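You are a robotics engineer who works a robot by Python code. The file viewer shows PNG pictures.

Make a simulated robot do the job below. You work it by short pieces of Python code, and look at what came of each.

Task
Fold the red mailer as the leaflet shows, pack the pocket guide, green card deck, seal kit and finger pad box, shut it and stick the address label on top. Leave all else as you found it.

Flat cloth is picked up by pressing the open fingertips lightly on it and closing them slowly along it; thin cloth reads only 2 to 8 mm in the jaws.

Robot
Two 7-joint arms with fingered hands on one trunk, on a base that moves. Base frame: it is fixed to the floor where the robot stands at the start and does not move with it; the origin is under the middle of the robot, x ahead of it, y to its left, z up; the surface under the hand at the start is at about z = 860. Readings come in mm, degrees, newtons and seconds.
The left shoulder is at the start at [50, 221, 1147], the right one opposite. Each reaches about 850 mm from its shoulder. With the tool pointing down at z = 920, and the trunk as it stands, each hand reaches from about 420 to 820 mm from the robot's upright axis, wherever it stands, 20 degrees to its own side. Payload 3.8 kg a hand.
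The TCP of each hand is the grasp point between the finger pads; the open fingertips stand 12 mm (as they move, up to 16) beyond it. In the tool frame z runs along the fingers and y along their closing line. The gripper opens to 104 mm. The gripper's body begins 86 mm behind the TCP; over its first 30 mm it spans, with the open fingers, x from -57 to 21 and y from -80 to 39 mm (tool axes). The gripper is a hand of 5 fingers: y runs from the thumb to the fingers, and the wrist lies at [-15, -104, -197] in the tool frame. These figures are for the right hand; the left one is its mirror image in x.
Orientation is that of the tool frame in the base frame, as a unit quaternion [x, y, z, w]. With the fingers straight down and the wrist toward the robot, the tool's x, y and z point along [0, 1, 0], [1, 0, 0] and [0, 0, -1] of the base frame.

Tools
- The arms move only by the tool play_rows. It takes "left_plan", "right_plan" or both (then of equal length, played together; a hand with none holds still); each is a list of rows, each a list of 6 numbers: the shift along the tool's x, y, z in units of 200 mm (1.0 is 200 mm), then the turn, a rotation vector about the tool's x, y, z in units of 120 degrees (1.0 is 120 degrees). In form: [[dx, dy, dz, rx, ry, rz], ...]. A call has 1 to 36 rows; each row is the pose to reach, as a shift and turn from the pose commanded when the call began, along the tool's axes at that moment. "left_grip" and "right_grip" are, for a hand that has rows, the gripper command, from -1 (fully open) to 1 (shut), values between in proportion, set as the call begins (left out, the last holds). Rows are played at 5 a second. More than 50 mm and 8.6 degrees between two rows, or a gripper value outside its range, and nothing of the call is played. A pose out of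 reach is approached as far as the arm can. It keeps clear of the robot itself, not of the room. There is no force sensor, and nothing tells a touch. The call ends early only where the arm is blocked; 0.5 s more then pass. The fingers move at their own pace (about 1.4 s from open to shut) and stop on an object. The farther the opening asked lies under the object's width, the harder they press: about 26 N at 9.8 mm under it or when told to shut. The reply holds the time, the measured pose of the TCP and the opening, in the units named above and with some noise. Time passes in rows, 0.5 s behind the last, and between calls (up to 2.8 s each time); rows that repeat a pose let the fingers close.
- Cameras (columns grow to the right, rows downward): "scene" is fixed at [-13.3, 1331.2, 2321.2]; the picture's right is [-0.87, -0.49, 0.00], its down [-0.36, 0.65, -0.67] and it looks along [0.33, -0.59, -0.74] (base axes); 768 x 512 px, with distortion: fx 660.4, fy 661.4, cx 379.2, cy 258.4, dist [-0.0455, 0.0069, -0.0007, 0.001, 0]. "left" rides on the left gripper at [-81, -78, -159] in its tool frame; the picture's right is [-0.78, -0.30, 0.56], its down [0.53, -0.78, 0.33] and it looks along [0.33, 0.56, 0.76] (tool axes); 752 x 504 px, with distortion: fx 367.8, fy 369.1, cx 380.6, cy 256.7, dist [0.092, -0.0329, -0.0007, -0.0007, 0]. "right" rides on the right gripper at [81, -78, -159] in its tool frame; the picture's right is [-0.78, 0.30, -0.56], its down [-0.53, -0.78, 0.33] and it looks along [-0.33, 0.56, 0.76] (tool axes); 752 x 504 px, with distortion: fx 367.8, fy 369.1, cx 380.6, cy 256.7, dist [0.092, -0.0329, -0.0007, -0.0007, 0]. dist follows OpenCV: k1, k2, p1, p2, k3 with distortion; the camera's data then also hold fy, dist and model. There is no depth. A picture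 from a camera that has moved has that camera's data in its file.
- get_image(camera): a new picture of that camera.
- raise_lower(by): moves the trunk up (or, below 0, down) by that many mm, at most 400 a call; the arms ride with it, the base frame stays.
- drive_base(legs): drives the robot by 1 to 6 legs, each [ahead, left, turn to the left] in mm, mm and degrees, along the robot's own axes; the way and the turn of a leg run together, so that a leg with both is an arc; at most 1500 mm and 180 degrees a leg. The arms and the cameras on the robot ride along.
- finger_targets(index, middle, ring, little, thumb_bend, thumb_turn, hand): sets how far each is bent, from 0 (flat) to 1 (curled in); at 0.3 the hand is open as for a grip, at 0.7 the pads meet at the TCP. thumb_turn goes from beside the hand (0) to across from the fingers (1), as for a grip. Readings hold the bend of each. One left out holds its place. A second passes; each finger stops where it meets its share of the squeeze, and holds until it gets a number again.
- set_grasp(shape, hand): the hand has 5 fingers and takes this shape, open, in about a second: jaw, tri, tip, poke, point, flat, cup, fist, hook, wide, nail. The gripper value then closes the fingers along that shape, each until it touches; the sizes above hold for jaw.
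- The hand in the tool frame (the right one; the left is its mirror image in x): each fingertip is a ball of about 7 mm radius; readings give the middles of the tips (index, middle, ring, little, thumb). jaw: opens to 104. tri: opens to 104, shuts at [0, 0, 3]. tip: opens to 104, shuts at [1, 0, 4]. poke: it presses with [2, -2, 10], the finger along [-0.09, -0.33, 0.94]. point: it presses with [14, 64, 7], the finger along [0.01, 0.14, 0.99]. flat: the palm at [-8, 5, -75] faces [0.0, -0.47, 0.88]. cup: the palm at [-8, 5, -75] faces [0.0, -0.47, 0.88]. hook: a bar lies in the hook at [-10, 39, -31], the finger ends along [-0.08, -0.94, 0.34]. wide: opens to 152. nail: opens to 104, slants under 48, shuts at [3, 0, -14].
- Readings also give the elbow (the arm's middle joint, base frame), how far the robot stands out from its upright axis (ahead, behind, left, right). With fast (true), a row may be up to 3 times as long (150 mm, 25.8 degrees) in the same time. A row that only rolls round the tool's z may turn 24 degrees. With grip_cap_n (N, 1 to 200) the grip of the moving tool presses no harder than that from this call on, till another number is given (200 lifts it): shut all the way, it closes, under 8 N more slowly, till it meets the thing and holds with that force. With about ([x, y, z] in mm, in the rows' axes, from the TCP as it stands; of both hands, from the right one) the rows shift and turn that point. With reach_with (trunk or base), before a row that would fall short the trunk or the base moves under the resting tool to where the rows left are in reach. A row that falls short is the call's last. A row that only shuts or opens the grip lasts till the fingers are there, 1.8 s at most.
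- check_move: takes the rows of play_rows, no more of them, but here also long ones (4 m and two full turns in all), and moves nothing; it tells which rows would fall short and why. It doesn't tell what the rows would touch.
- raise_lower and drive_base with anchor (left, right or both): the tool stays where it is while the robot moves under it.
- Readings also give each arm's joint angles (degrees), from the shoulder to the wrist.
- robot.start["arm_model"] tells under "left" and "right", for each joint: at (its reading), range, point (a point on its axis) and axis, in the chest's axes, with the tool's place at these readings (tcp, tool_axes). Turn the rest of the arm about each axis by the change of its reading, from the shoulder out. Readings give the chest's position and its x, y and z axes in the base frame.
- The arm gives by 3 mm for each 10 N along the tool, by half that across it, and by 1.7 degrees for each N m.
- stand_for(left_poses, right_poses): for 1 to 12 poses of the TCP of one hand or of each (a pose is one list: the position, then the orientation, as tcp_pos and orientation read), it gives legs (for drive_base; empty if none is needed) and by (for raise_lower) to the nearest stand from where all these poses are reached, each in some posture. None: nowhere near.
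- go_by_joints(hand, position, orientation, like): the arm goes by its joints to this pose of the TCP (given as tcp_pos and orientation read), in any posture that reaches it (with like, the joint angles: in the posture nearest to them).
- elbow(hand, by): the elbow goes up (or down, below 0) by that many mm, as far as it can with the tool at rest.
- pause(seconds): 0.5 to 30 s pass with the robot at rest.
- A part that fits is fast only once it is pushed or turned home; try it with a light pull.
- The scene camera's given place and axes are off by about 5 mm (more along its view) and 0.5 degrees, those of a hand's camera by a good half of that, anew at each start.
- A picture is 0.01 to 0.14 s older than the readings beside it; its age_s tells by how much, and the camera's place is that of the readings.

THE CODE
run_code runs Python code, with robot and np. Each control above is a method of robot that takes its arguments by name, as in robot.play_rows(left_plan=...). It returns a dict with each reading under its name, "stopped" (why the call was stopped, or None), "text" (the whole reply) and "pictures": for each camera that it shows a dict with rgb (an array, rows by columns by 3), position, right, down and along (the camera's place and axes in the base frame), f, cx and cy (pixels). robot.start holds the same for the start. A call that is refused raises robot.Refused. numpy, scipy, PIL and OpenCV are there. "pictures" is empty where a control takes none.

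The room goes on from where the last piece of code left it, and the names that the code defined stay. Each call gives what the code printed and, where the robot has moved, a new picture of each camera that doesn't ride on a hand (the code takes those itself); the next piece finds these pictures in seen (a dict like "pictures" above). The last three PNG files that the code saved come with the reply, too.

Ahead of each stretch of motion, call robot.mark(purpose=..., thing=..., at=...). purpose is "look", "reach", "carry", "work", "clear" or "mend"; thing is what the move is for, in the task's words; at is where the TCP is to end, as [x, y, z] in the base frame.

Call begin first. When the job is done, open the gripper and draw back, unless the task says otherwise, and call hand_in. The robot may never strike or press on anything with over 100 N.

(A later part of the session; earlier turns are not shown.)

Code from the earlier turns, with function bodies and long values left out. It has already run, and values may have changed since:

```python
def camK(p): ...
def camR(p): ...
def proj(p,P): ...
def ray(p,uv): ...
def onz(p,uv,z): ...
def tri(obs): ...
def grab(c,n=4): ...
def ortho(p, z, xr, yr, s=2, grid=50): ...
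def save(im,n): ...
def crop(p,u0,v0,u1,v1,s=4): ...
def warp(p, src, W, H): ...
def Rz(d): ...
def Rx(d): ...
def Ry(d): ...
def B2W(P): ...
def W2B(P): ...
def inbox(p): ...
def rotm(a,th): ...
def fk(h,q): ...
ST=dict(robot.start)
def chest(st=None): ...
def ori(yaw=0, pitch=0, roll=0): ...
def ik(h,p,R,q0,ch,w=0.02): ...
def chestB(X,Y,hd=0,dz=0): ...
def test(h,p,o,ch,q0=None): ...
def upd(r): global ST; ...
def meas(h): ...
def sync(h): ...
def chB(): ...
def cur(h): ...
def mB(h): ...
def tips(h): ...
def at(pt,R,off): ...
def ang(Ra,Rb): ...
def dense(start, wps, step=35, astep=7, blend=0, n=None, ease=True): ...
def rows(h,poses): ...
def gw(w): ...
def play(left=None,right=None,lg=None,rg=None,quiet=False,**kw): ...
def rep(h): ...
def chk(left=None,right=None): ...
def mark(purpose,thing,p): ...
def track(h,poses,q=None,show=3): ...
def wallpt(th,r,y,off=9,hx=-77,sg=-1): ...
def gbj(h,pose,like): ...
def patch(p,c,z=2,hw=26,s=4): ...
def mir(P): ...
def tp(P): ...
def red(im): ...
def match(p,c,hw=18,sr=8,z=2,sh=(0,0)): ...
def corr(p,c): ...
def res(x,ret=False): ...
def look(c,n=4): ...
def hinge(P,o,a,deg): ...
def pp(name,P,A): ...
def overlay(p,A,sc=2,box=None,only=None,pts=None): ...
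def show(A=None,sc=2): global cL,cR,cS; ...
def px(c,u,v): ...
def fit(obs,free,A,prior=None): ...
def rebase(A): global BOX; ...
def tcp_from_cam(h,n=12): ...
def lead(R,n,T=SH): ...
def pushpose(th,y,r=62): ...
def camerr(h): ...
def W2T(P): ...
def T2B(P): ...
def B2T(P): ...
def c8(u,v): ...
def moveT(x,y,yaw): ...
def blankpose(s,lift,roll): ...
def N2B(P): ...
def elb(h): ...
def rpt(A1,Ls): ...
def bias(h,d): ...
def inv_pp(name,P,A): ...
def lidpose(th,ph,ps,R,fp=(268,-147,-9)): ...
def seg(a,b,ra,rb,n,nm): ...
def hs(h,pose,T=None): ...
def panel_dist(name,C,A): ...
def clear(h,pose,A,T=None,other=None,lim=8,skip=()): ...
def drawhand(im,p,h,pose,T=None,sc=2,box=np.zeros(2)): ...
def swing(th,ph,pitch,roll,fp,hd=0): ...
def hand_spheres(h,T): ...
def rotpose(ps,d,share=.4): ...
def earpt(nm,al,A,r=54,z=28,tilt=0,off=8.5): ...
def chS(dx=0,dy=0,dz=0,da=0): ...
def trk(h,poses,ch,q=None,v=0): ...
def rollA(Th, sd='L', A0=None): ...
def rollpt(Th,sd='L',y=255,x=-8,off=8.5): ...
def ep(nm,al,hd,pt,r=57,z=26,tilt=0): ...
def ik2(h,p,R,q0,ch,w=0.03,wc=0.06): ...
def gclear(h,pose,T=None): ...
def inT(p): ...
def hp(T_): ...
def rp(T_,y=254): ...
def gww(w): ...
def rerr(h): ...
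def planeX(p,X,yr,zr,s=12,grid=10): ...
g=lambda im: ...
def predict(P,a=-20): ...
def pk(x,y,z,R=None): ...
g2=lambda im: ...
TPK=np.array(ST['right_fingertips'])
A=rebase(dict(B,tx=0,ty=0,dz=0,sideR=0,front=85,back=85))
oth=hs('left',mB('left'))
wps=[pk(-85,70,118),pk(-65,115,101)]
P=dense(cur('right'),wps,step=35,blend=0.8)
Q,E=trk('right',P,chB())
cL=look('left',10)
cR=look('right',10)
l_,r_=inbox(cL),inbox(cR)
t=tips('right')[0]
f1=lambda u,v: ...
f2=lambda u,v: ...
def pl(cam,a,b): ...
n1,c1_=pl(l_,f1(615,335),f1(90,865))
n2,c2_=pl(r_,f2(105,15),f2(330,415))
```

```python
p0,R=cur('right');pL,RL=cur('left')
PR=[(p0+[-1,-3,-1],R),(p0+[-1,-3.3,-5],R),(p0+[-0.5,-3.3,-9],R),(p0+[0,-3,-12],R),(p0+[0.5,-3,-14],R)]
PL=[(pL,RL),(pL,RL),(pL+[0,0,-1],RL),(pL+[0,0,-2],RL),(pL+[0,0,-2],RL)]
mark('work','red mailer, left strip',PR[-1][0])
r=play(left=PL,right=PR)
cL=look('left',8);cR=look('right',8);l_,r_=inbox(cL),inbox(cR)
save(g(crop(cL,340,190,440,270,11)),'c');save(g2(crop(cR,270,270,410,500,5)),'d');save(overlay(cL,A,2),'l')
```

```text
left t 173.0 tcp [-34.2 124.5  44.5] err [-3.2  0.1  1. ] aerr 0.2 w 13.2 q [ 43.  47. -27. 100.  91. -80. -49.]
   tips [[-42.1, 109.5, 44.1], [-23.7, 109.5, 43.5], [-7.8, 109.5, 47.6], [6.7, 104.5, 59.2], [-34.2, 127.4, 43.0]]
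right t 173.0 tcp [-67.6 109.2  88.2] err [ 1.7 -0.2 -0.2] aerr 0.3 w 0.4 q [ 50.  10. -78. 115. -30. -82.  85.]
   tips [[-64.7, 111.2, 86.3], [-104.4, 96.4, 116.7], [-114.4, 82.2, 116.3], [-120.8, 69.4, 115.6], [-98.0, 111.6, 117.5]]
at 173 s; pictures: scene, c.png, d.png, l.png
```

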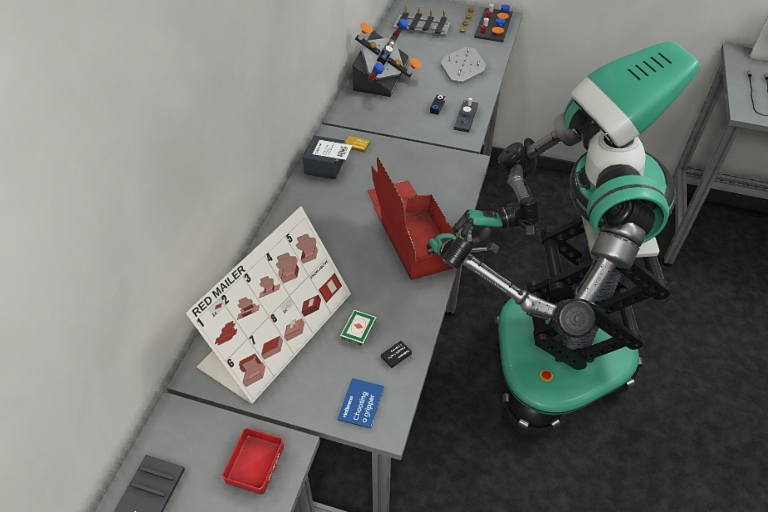

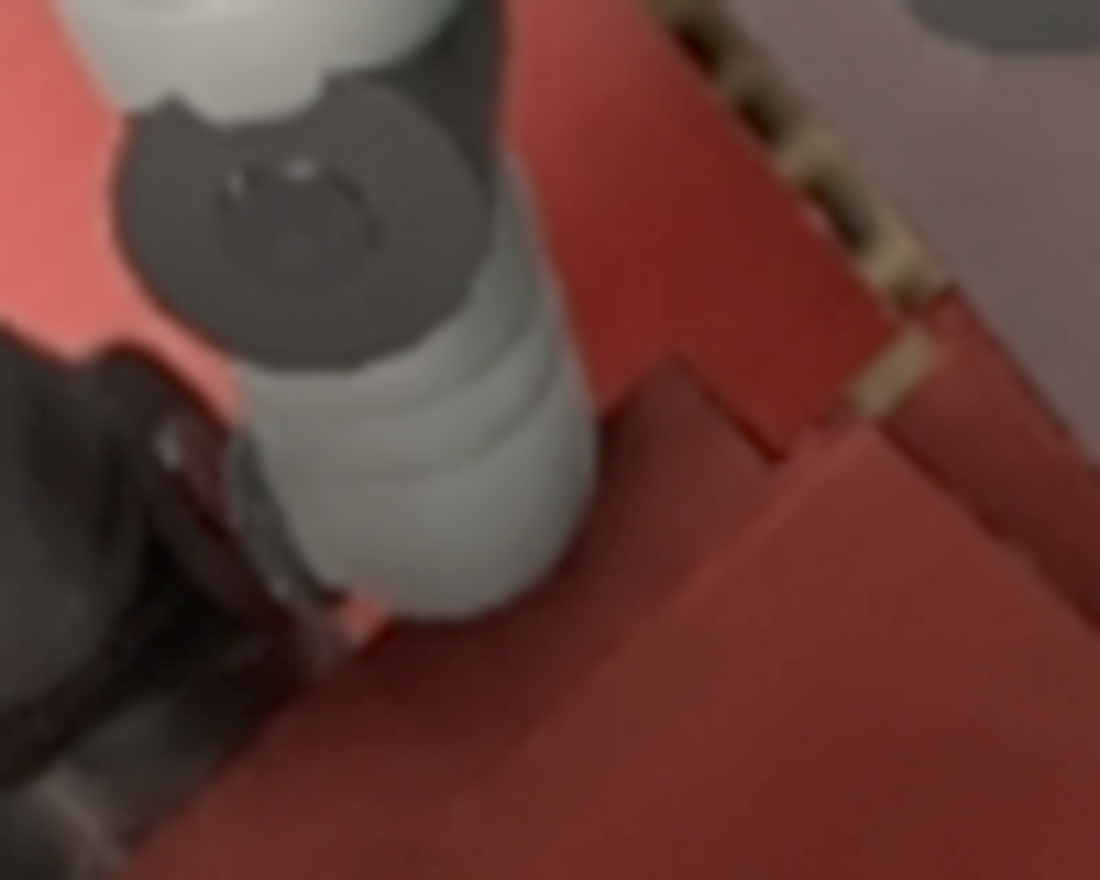

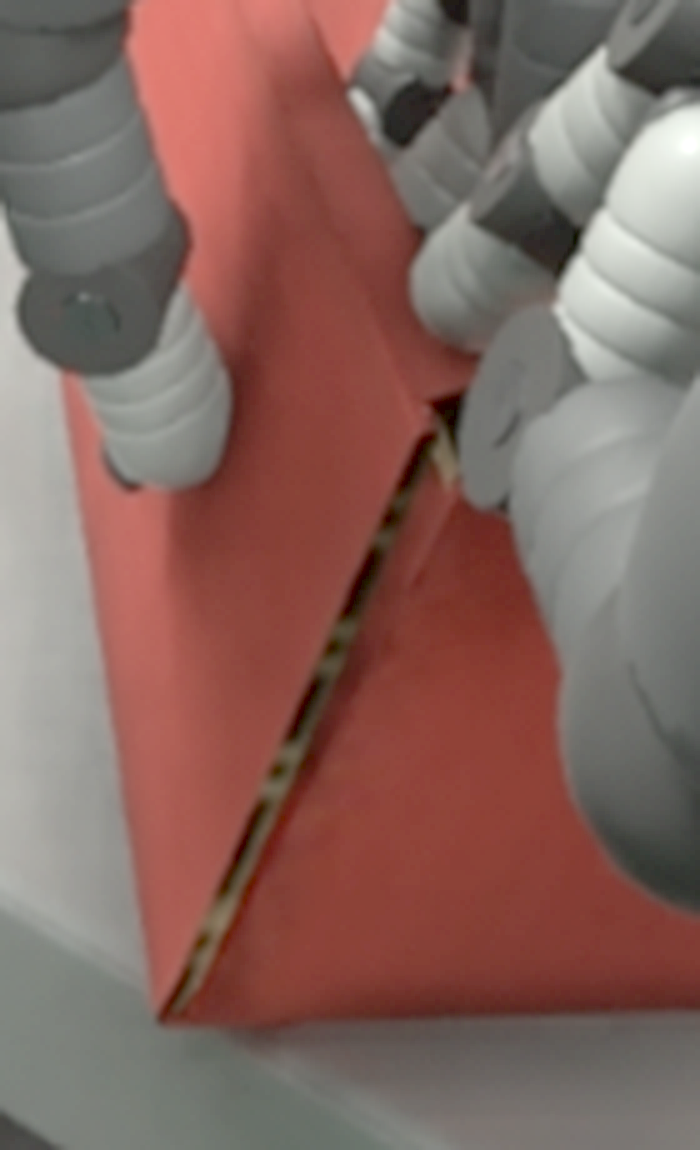

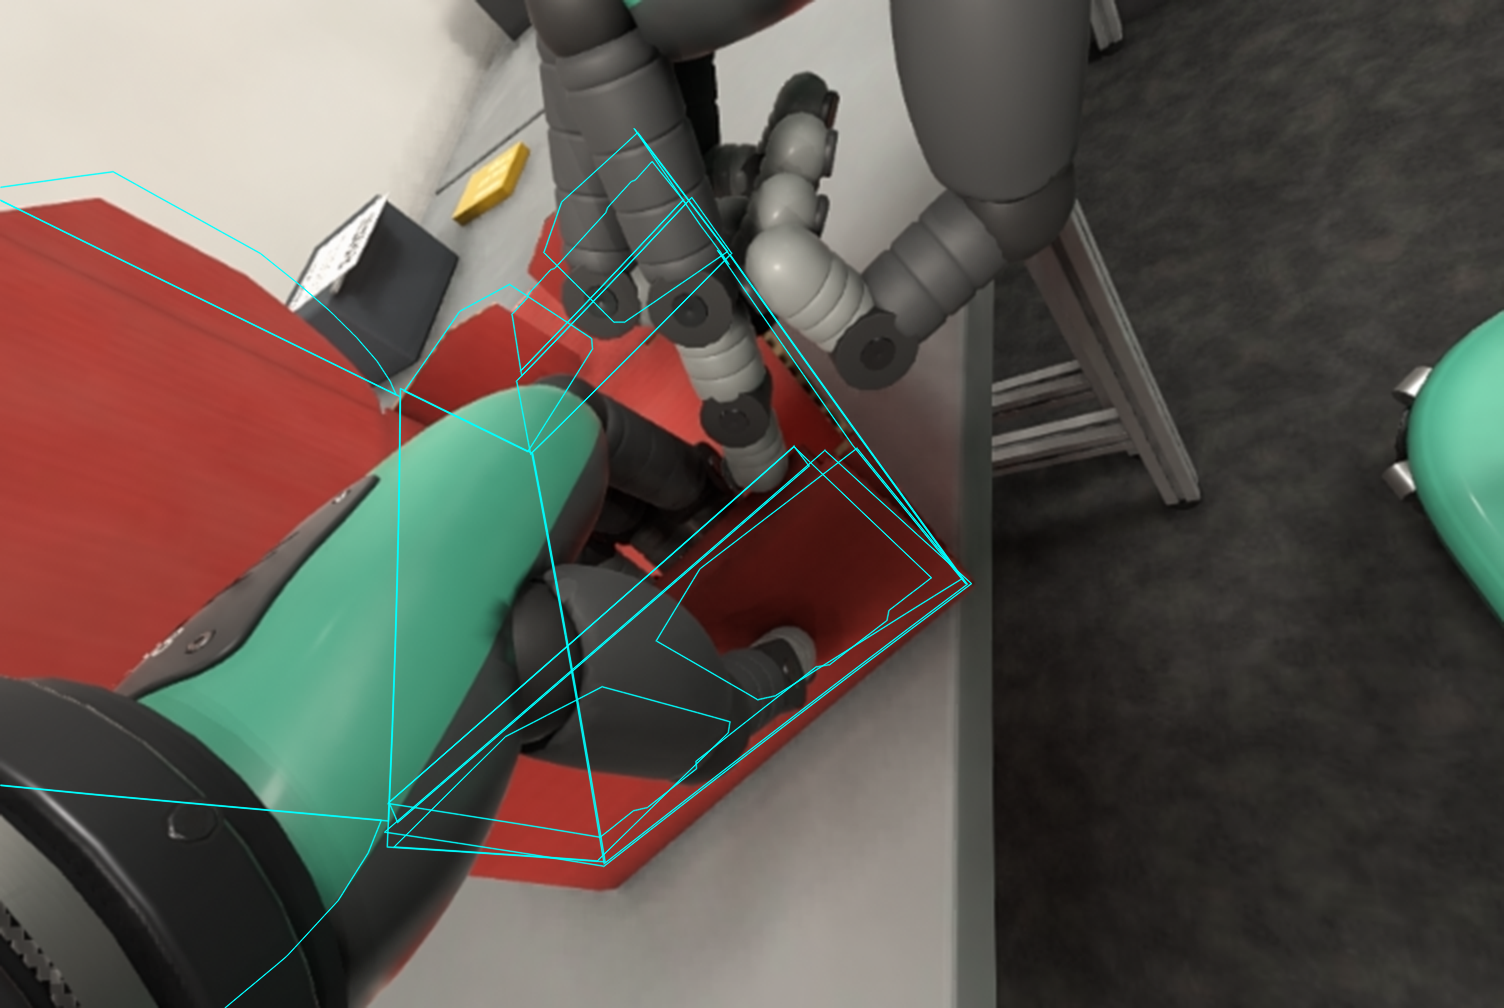

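```python
f2=lambda u,v:np.array([270+u/5-.5,270+v/5-.5])
for nm,a,b in [('tip',(435,470),(472,292)),('notch',(780,460),(426,400)),('outer corner',(875,425),(425,432)),('ear',(935,345),(455,480))]:
    X,e=tri([(l_,f1(*a)),(r_,f2(*b))]);print(nm,X.round(1),np.round(e,1))
X,e=tri([(l_,np.array([972/2,585/2])),(r_,f2(160,1020))]);print('bottom',X.round(1),e)
for Z in (80,82,84):
    print(Z,onz(l_,f1(672,355),Z).round(1))
```

```text
tip [-65.6 115.   85.7] [0.9 0.8]
notch [-76.4 120.5  79.3] [0. 0.]
outer corner [-80.2 121.2  78.2] [0.3 0.3]
ear [-83.7 118.   76.1] [0.1 0.1]
bottom [-78.7 121.1   2.7] [np.float64(0.009424017399832974), np.float64(0.011138036192200084)]
80 [[-75.1 112.3  80. ]]
82 [[-75.5 114.5  82. ]]
84 [[-76.  116.7  84. ]]
at 173 s; pictures: none, as the robot has not moved
```

```python
p0,R=cur('right')
PR=[(p0+np.array([1.5,2,-10])*s,R) for s in (.25,.5,.75,1,1)]
mark('work','red mailer, left strip',PR[-1][0])
r=play(right=PR);rep('left');print(ST['right_bend'])
cL=look('left',8);cR=look('right',8);l_,r_=inbox(cL),inbox(cR)
save(g(crop(cL,340,190,440,270,11)),'c');save(g2(crop(cR,270,270,410,500,5)),'d');save(overlay(cL,A,2),'l')
```

```text
right t 174.3 tcp [-63.9 111.2  77.7] err [ 3.9 -0.2 -0.7] aerr 0.3 w 0.4 q [ 50.  11. -79. 113. -30. -81.  87.]
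   tips [[-59.6, 113.2, 76.5], [-100.7, 98.4, 106.3], [-110.7, 84.2, 105.9], [-117.1, 71.4, 105.3], [-94.2, 113.6, 107.1]]
left t 174.3 tcp [-32.7 125.2  45. ] err [-1.7  0.8  1.5] aerr 0.1 w 12.4 q [ 43.  47. -27. 100.  92. -80. -49.]
   tips [[-40.8, 110.6, 44.6], [-22.2, 110.2, 44.0], [-6.9, 109.2, 48.1], [8.1, 105.1, 59.7], [-31.7, 129.8, 44.3]]
[0.71, 0.93, 0.95, 0.96, 1.0, 1.0]
at 174 s; pictures: scene, c.png, d.png, l.png
```

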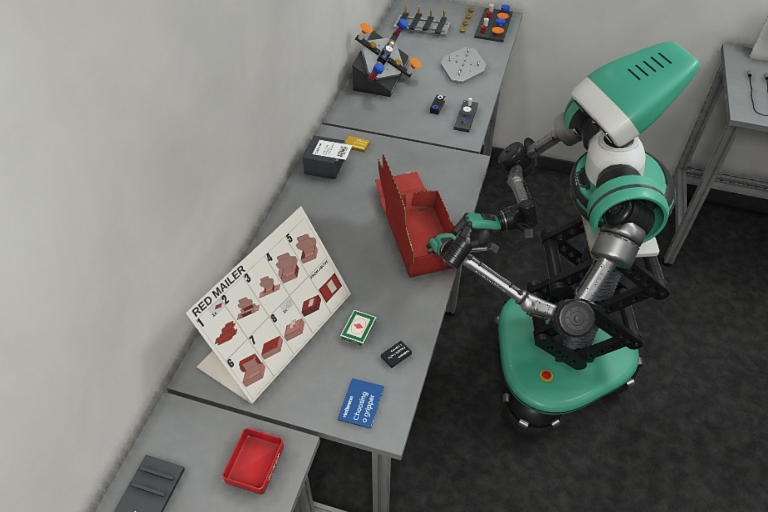

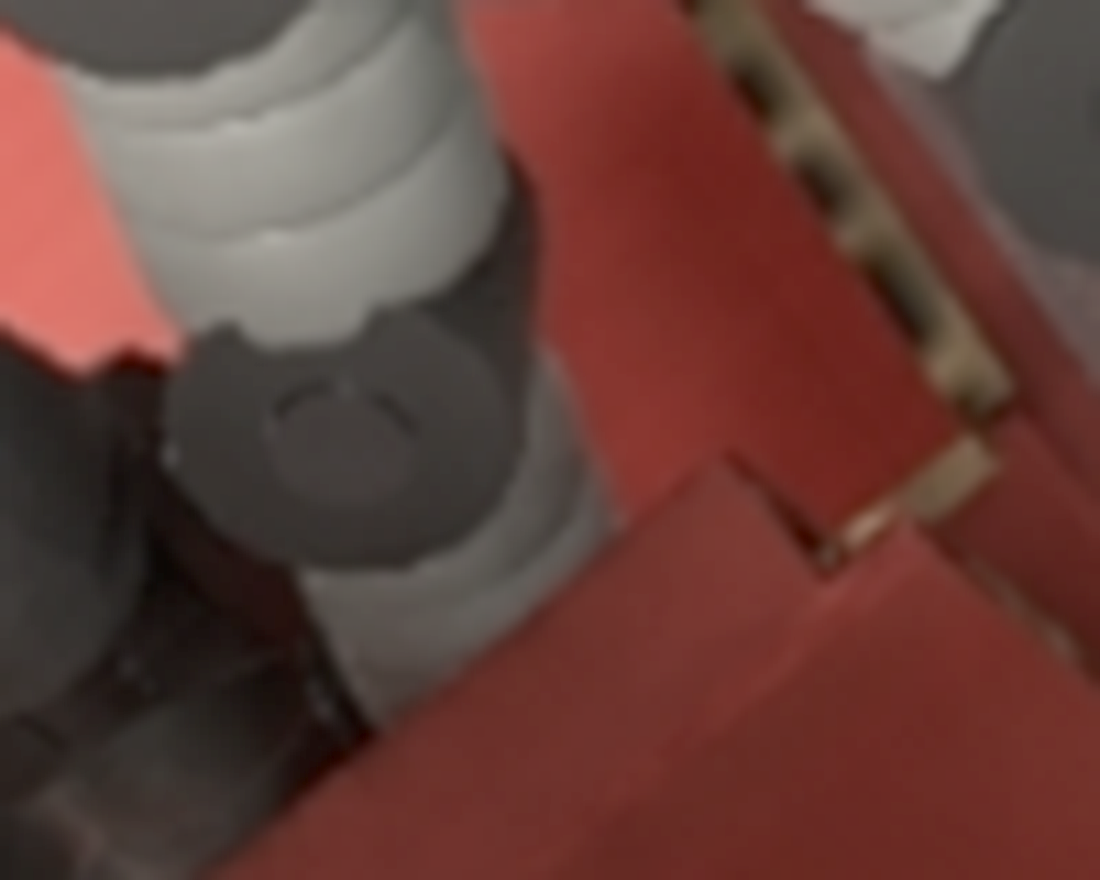

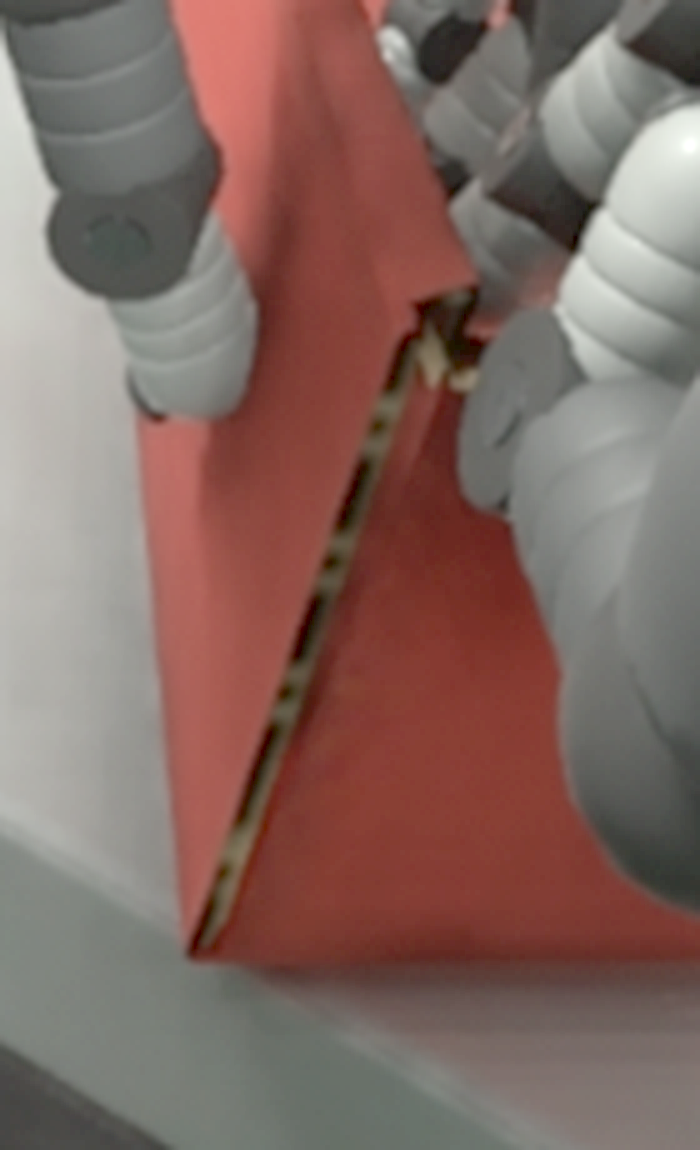

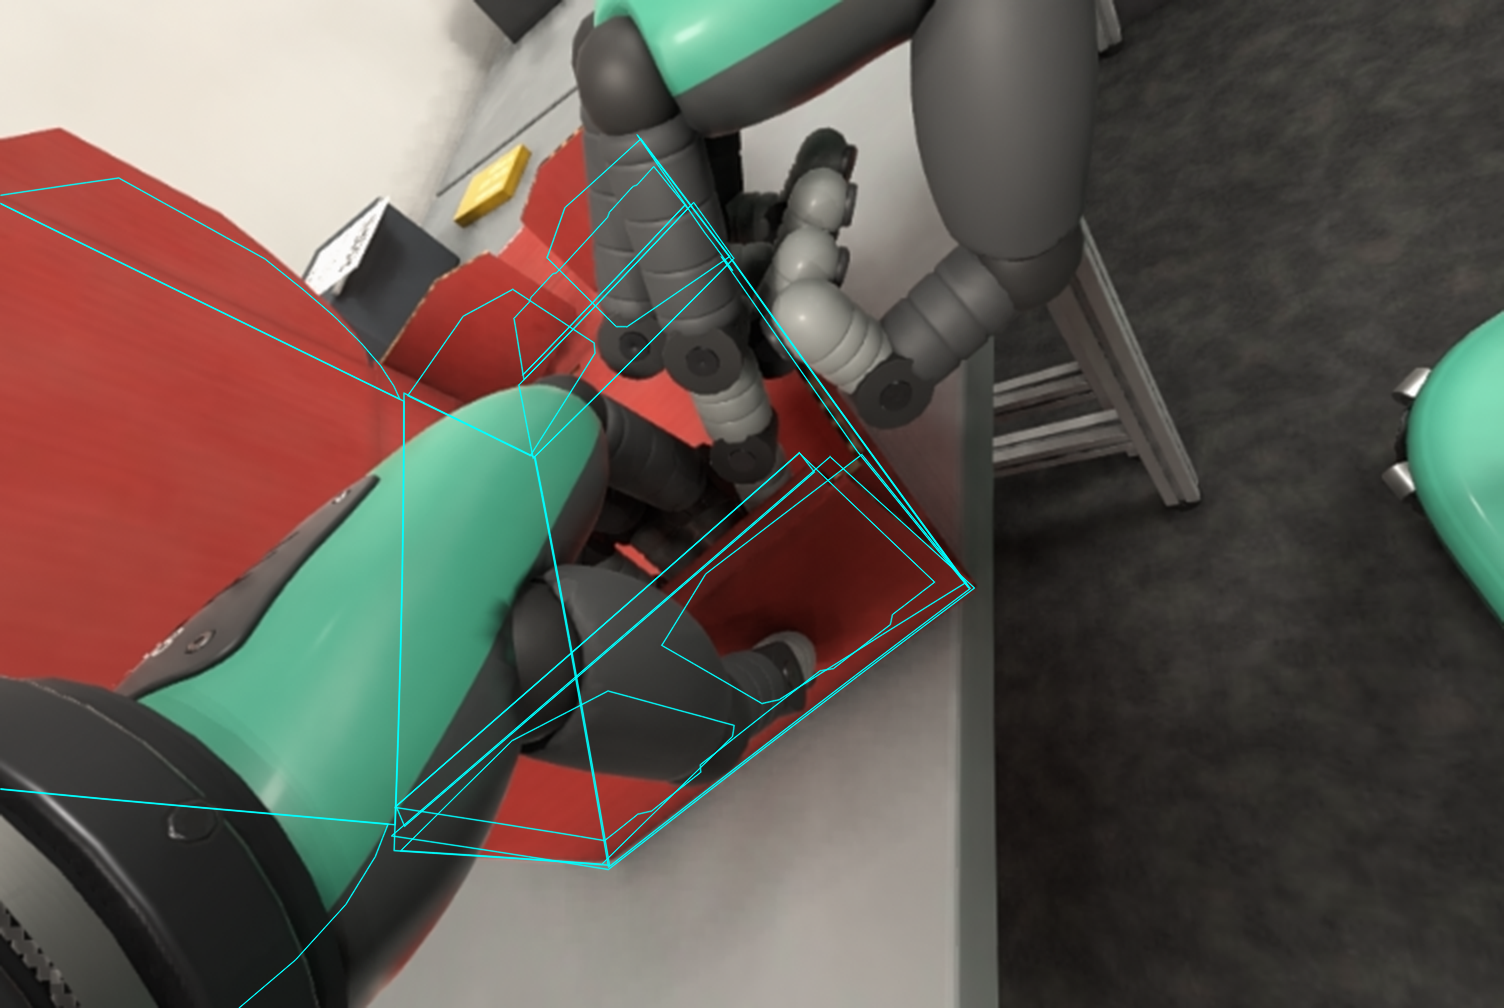

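```python
for nm,a,b in [('ridge',(722,455),(476,285)),('notch',(828,575),(413,303)),('outer corner',(915,530),(408,338)),('ear',(995,458),(437,385)),('DIP',(345,440),(520,160))]:
    X,e=tri([(l_,f1(*a)),(r_,f2(*b))]);print(nm,X.round(1),np.round(e,1))
X,e=tri([(l_,np.array([974/2,587/2])),(r_,f2(190,958))]);print('bottom',X.round(1),e)
show(A)
```

```text
ridge [-75.5 121.9  84.1] [2.4 2.3]
notch [-75.9 127.4  81. ] [1.9 1.8]
outer corner [-79.6 128.   79.9] [2.7 2.6]
ear [-83.4 125.5  77.8] [2. 2.]
DIP [-65.1 117.4  93. ] [3.9 3.4]
bottom [-79.4 123.1   5.7] [np.float64(1.5249421306130788), np.float64(1.8120533859315708)]
at 174 s; pictures: l.png, r.png, s.png
```

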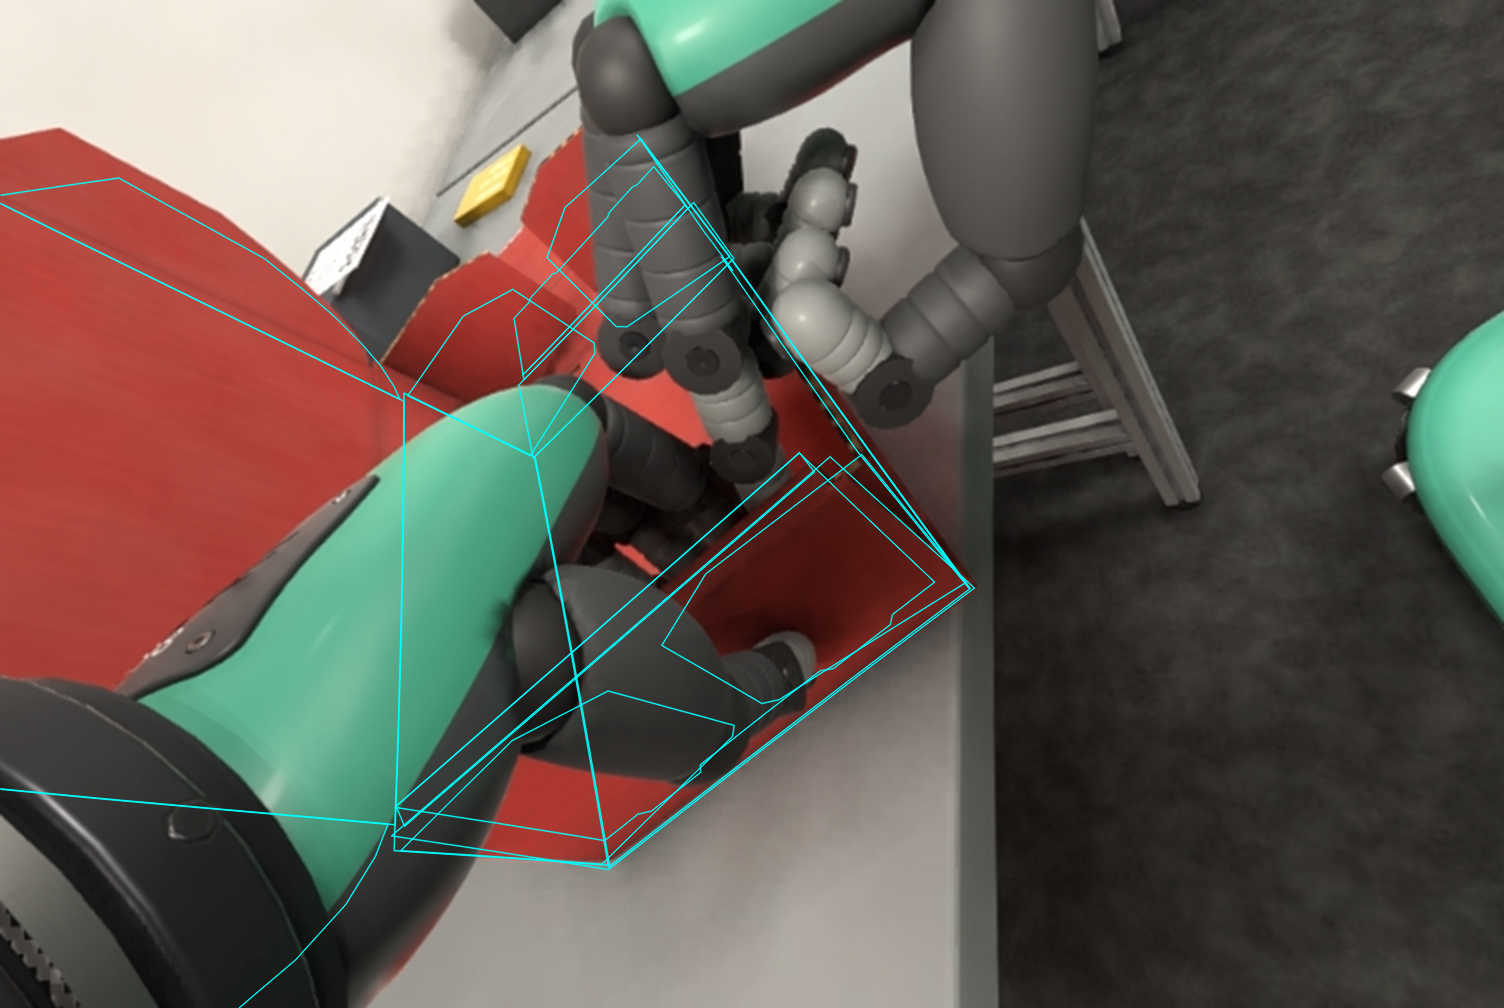

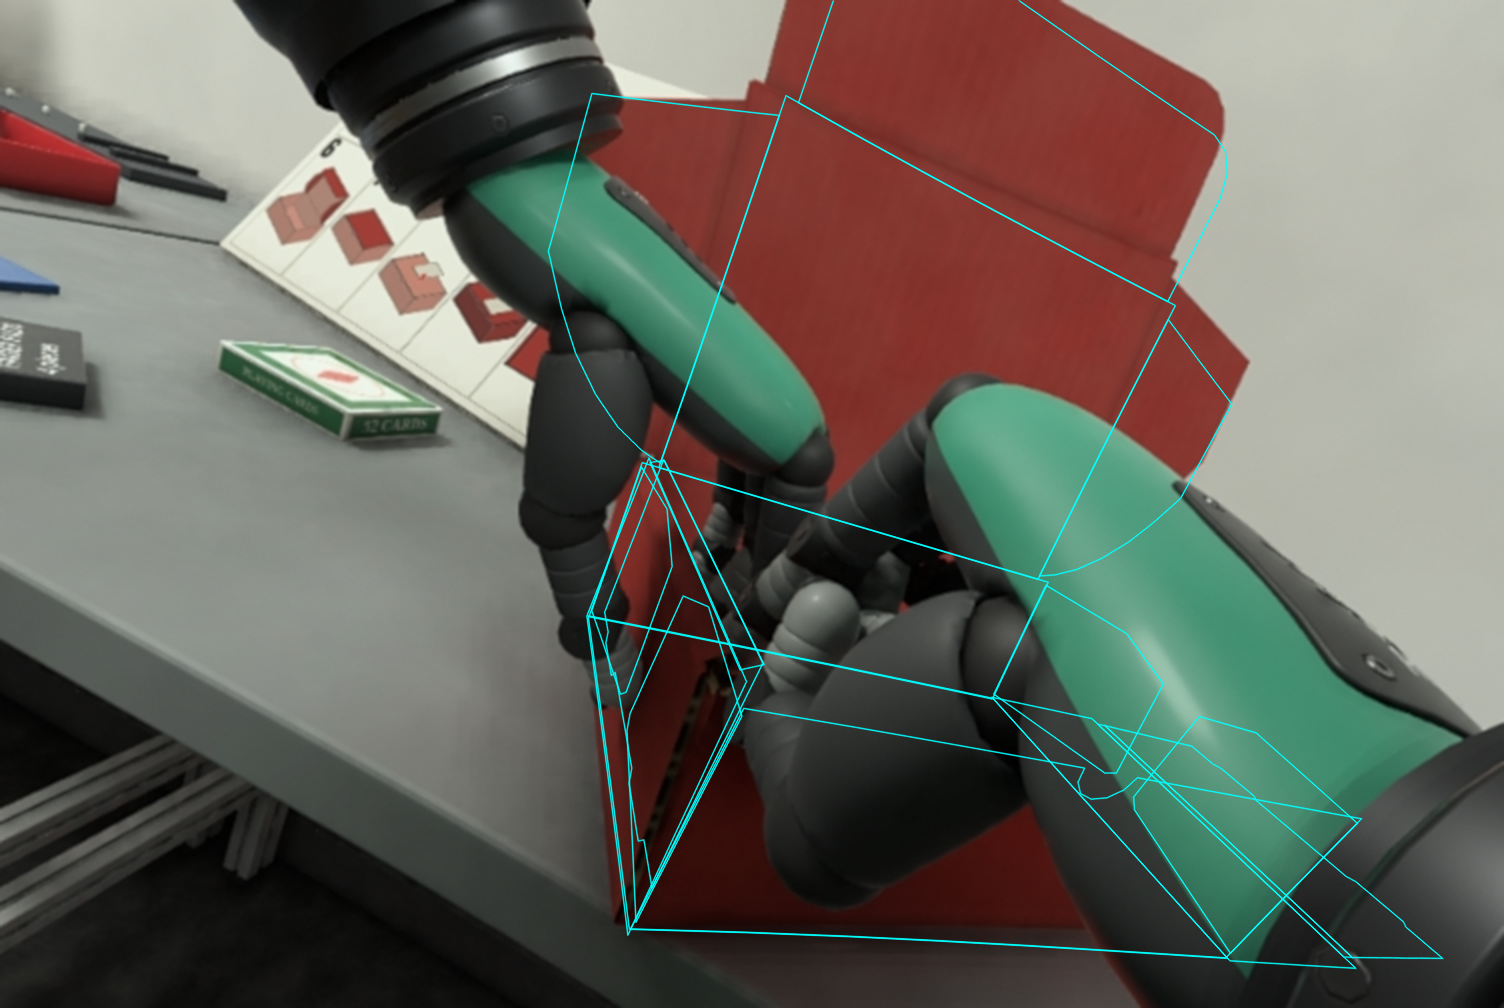

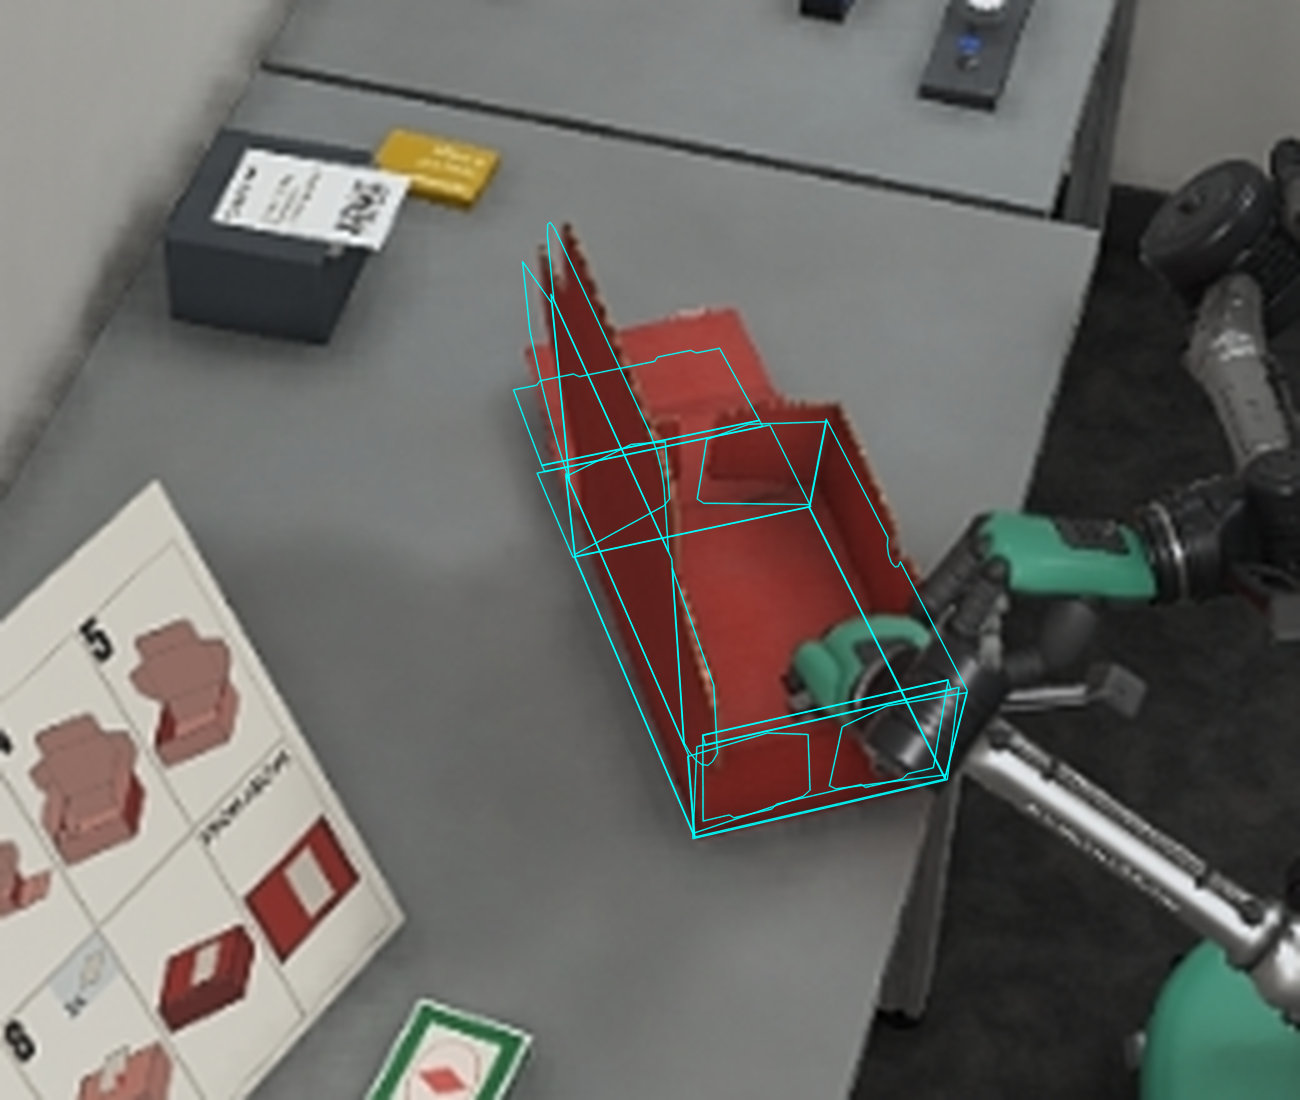

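```python
p0,R=cur('right')
PR=[(p0+[-1,-2,7],R),(p0+[-2,-1,15],R),(p0+[-2.5,4,19],R)]
mark('mend','red mailer, left strip',PR[-1][0])
r=play(right=PR);rep('left')
cL=look('left',8);cR=look('right',8);l_,r_=inbox(cL),inbox(cR)
save(g(crop(cL,340,190,440,270,11)),'c');save(g2(crop(cR,270,270,410,500,5)),'d');save(overlay(cL,A,2),'l')
```

```text
right t 175.3 tcp [-67.2 115.7  94.8] err [ 3.1  0.2 -2.6] aerr 0.3 w 0.4 q [ 51.   9. -78. 115. -29. -83.  85.]
   tips [[-66.7, 119.4, 93.1], [-104.0, 102.9, 123.4], [-114.0, 88.7, 123.0], [-120.4, 75.9, 122.4], [-97.6, 118.4, 123.6]]
left t 175.3 tcp [-32.6 125.   45.4] err [-1.6  0.6  1.9] aerr 0.3 w 12.7 q [ 43.  47. -27. 100.  92. -80. -49.]
   tips [[-40.7, 110.4, 45.0], [-23.1, 109.8, 45.0], [-6.8, 109.1, 48.4], [8.3, 105.0, 60.0], [-31.7, 129.6, 44.7]]
at 175 s; pictures: scene, c.png, d.png, l.png
```

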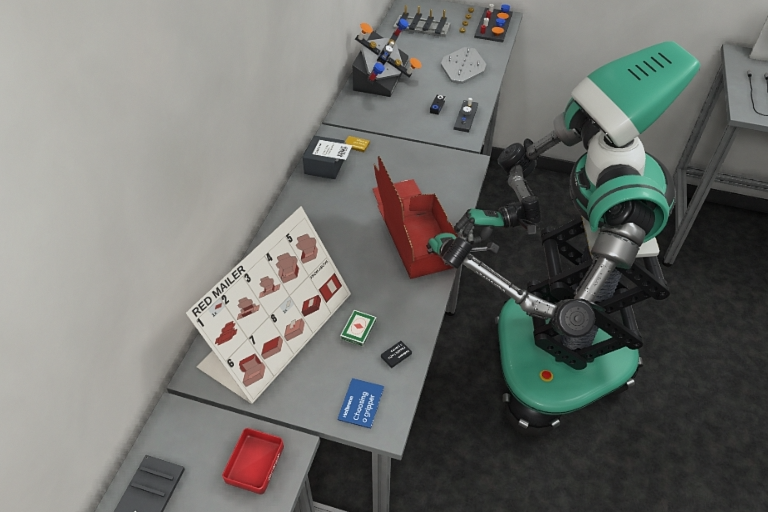

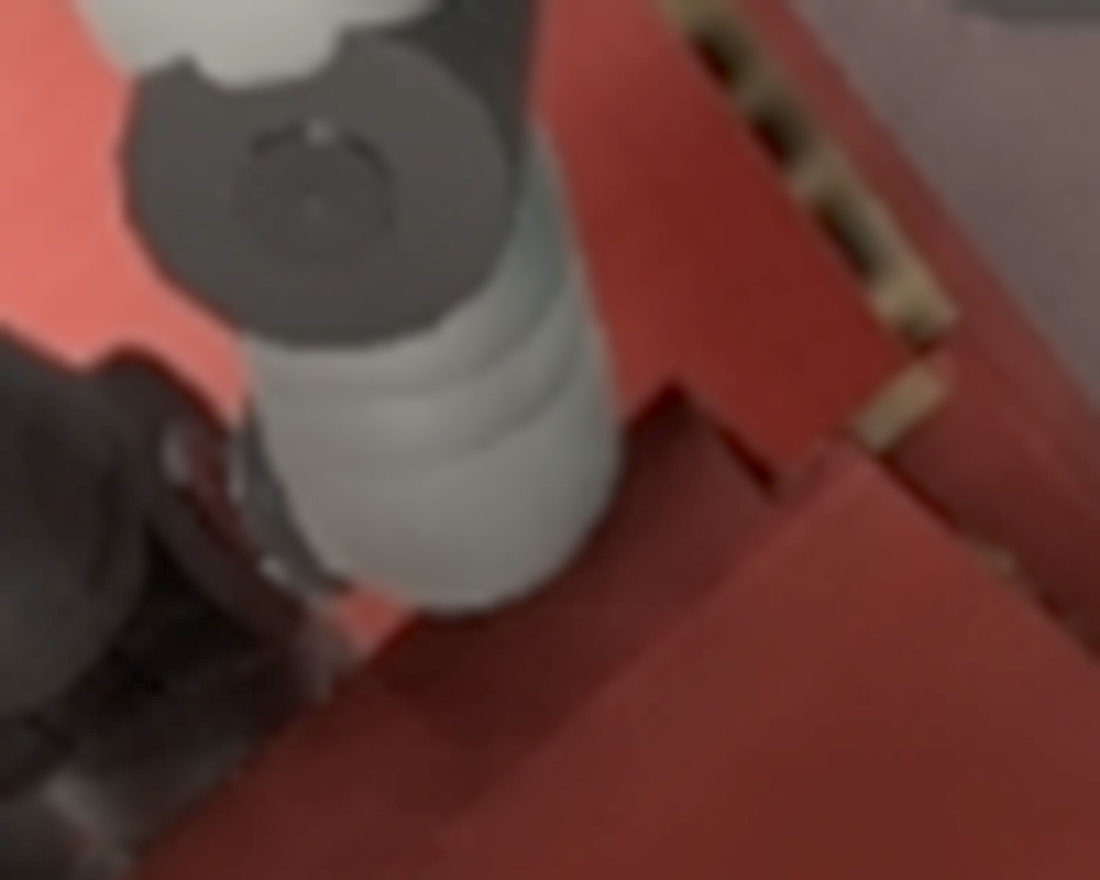

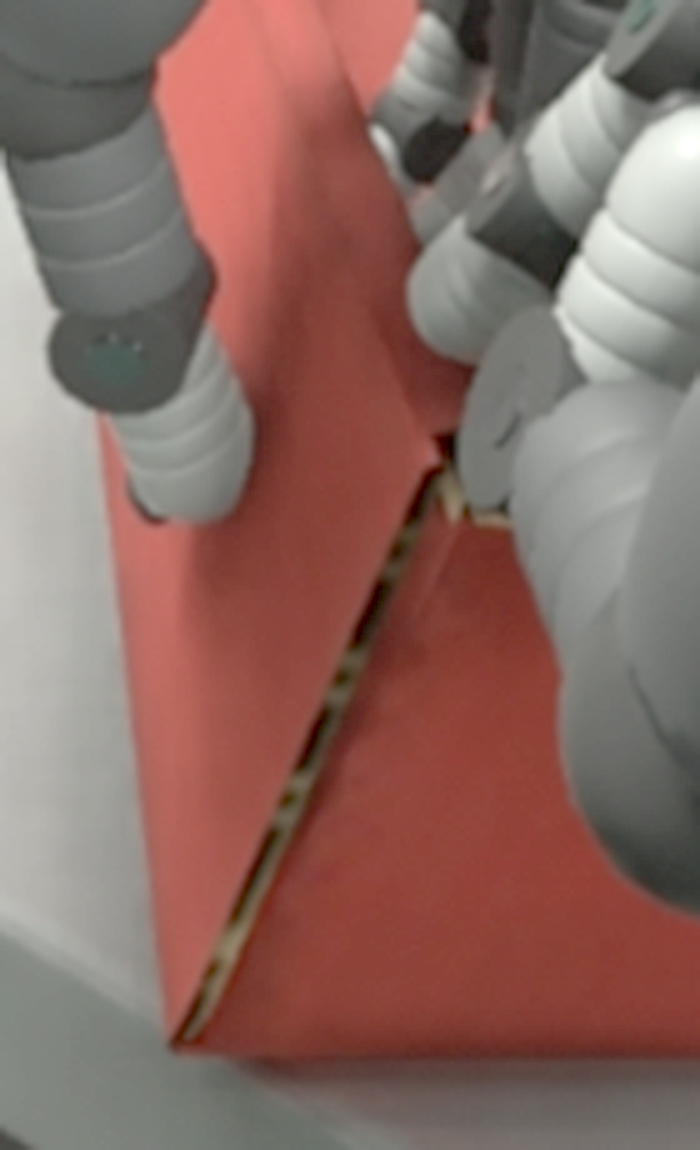

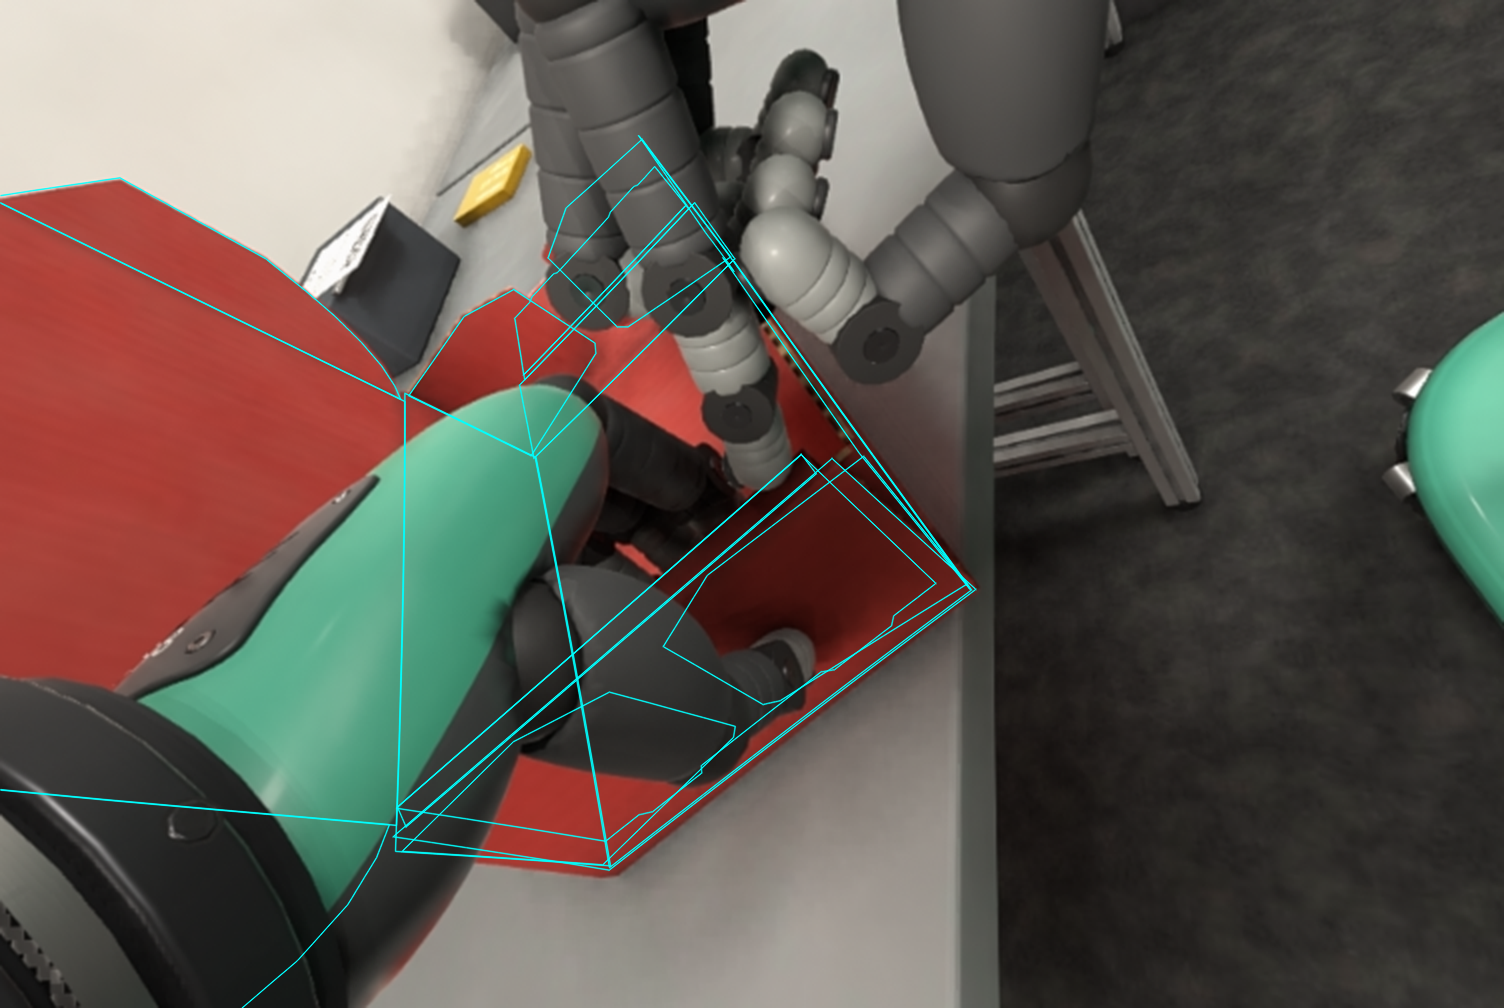

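```python
for nm,a,b in [('tip',(455,450),(468,298)),('notch',(775,500),(432,437)),('outer corner',(870,462),(430,472)),('ear',(945,380),(458,518))]:
    X,e=tri([(l_,f1(*a)),(r_,f2(*b))]);print(nm,X.round(1),np.round(e,1))
X,e=tri([(l_,np.array([977/2,588/2])),(r_,f2(172,1048))]);print('bottom',X.round(1),e)
for Z in (82,84,86):print(Z,onz(l_,f1(678,380),Z).round(1))
print(tips('right')[0])
```

```text
tip [-68.9 121.8  94.5] [2.1 1.8]
notch [-75.8 122.9  82.5] [1.6 1.5]
outer corner [-79.6 123.5  81.2] [1.6 1.5]
ear [-83.6 120.8  79.5] [1.4 1.4]
bottom [-80.  123.9   7.3] [np.float64(1.0148407714552088), np.float64(1.1606078364041474)]
82 [[-74.7 112.3  82. ]]
84 [[-75.2 114.5  84. ]]
86 [[-75.6 116.6  86. ]]
[-66.68 119.44  93.08]
at 175 s; pictures: none, as the robot has not moved
```

```python
p0,R=cur('right')
PR=[(p0+np.array(d),R) for d in ([0,-1,-3],[0.5,-1,-6],[1,-0.7,-9],[1.5,-0.4,-11.5],[2,0,-13.5],[2,0,-13.5])]
mark('work','red mailer, left strip',PR[-1][0])
r=play(right=PR);rep('left');print(ST['right_bend'])
cL=look('left',8);cR=look('right',8);l_,r_=inbox(cL),inbox(cR)
save(g(crop(cL,340,190,440,270,11)),'c');save(g2(crop(cR,270,270,410,500,5)),'d');save(overlay(cL,A,2),'l')
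```

```text
right t 176.6 tcp [-66.3 117.5  86.2] err [2.  2.  2.3] aerr 0.3 w 0.4 q [ 50.   9. -78. 114. -31. -82.  86.]
   tips [[-62.3, 118.8, 85.7], [-103.3, 104.5, 114.5], [-113.2, 90.3, 114.0], [-119.6, 77.5, 113.3], [-96.9, 120.1, 114.8]]
left t 176.6 tcp [-31.6 124.4  42.4] err [-0.6 -0.  -1.1] aerr 0.2 w 13.5 q [ 43.  47. -27. 100.  91. -80. -49.]
   tips [[-39.8, 109.8, 42.0], [-25.0, 110.2, 41.7], [-5.8, 108.5, 45.5], [9.2, 104.4, 57.1], [-30.7, 129.0, 41.7]]
[0.7, 0.93, 0.95, 0.96, 1.0, 1.0]
at 177 s; pictures: scene, c.png, d.png, l.png
```

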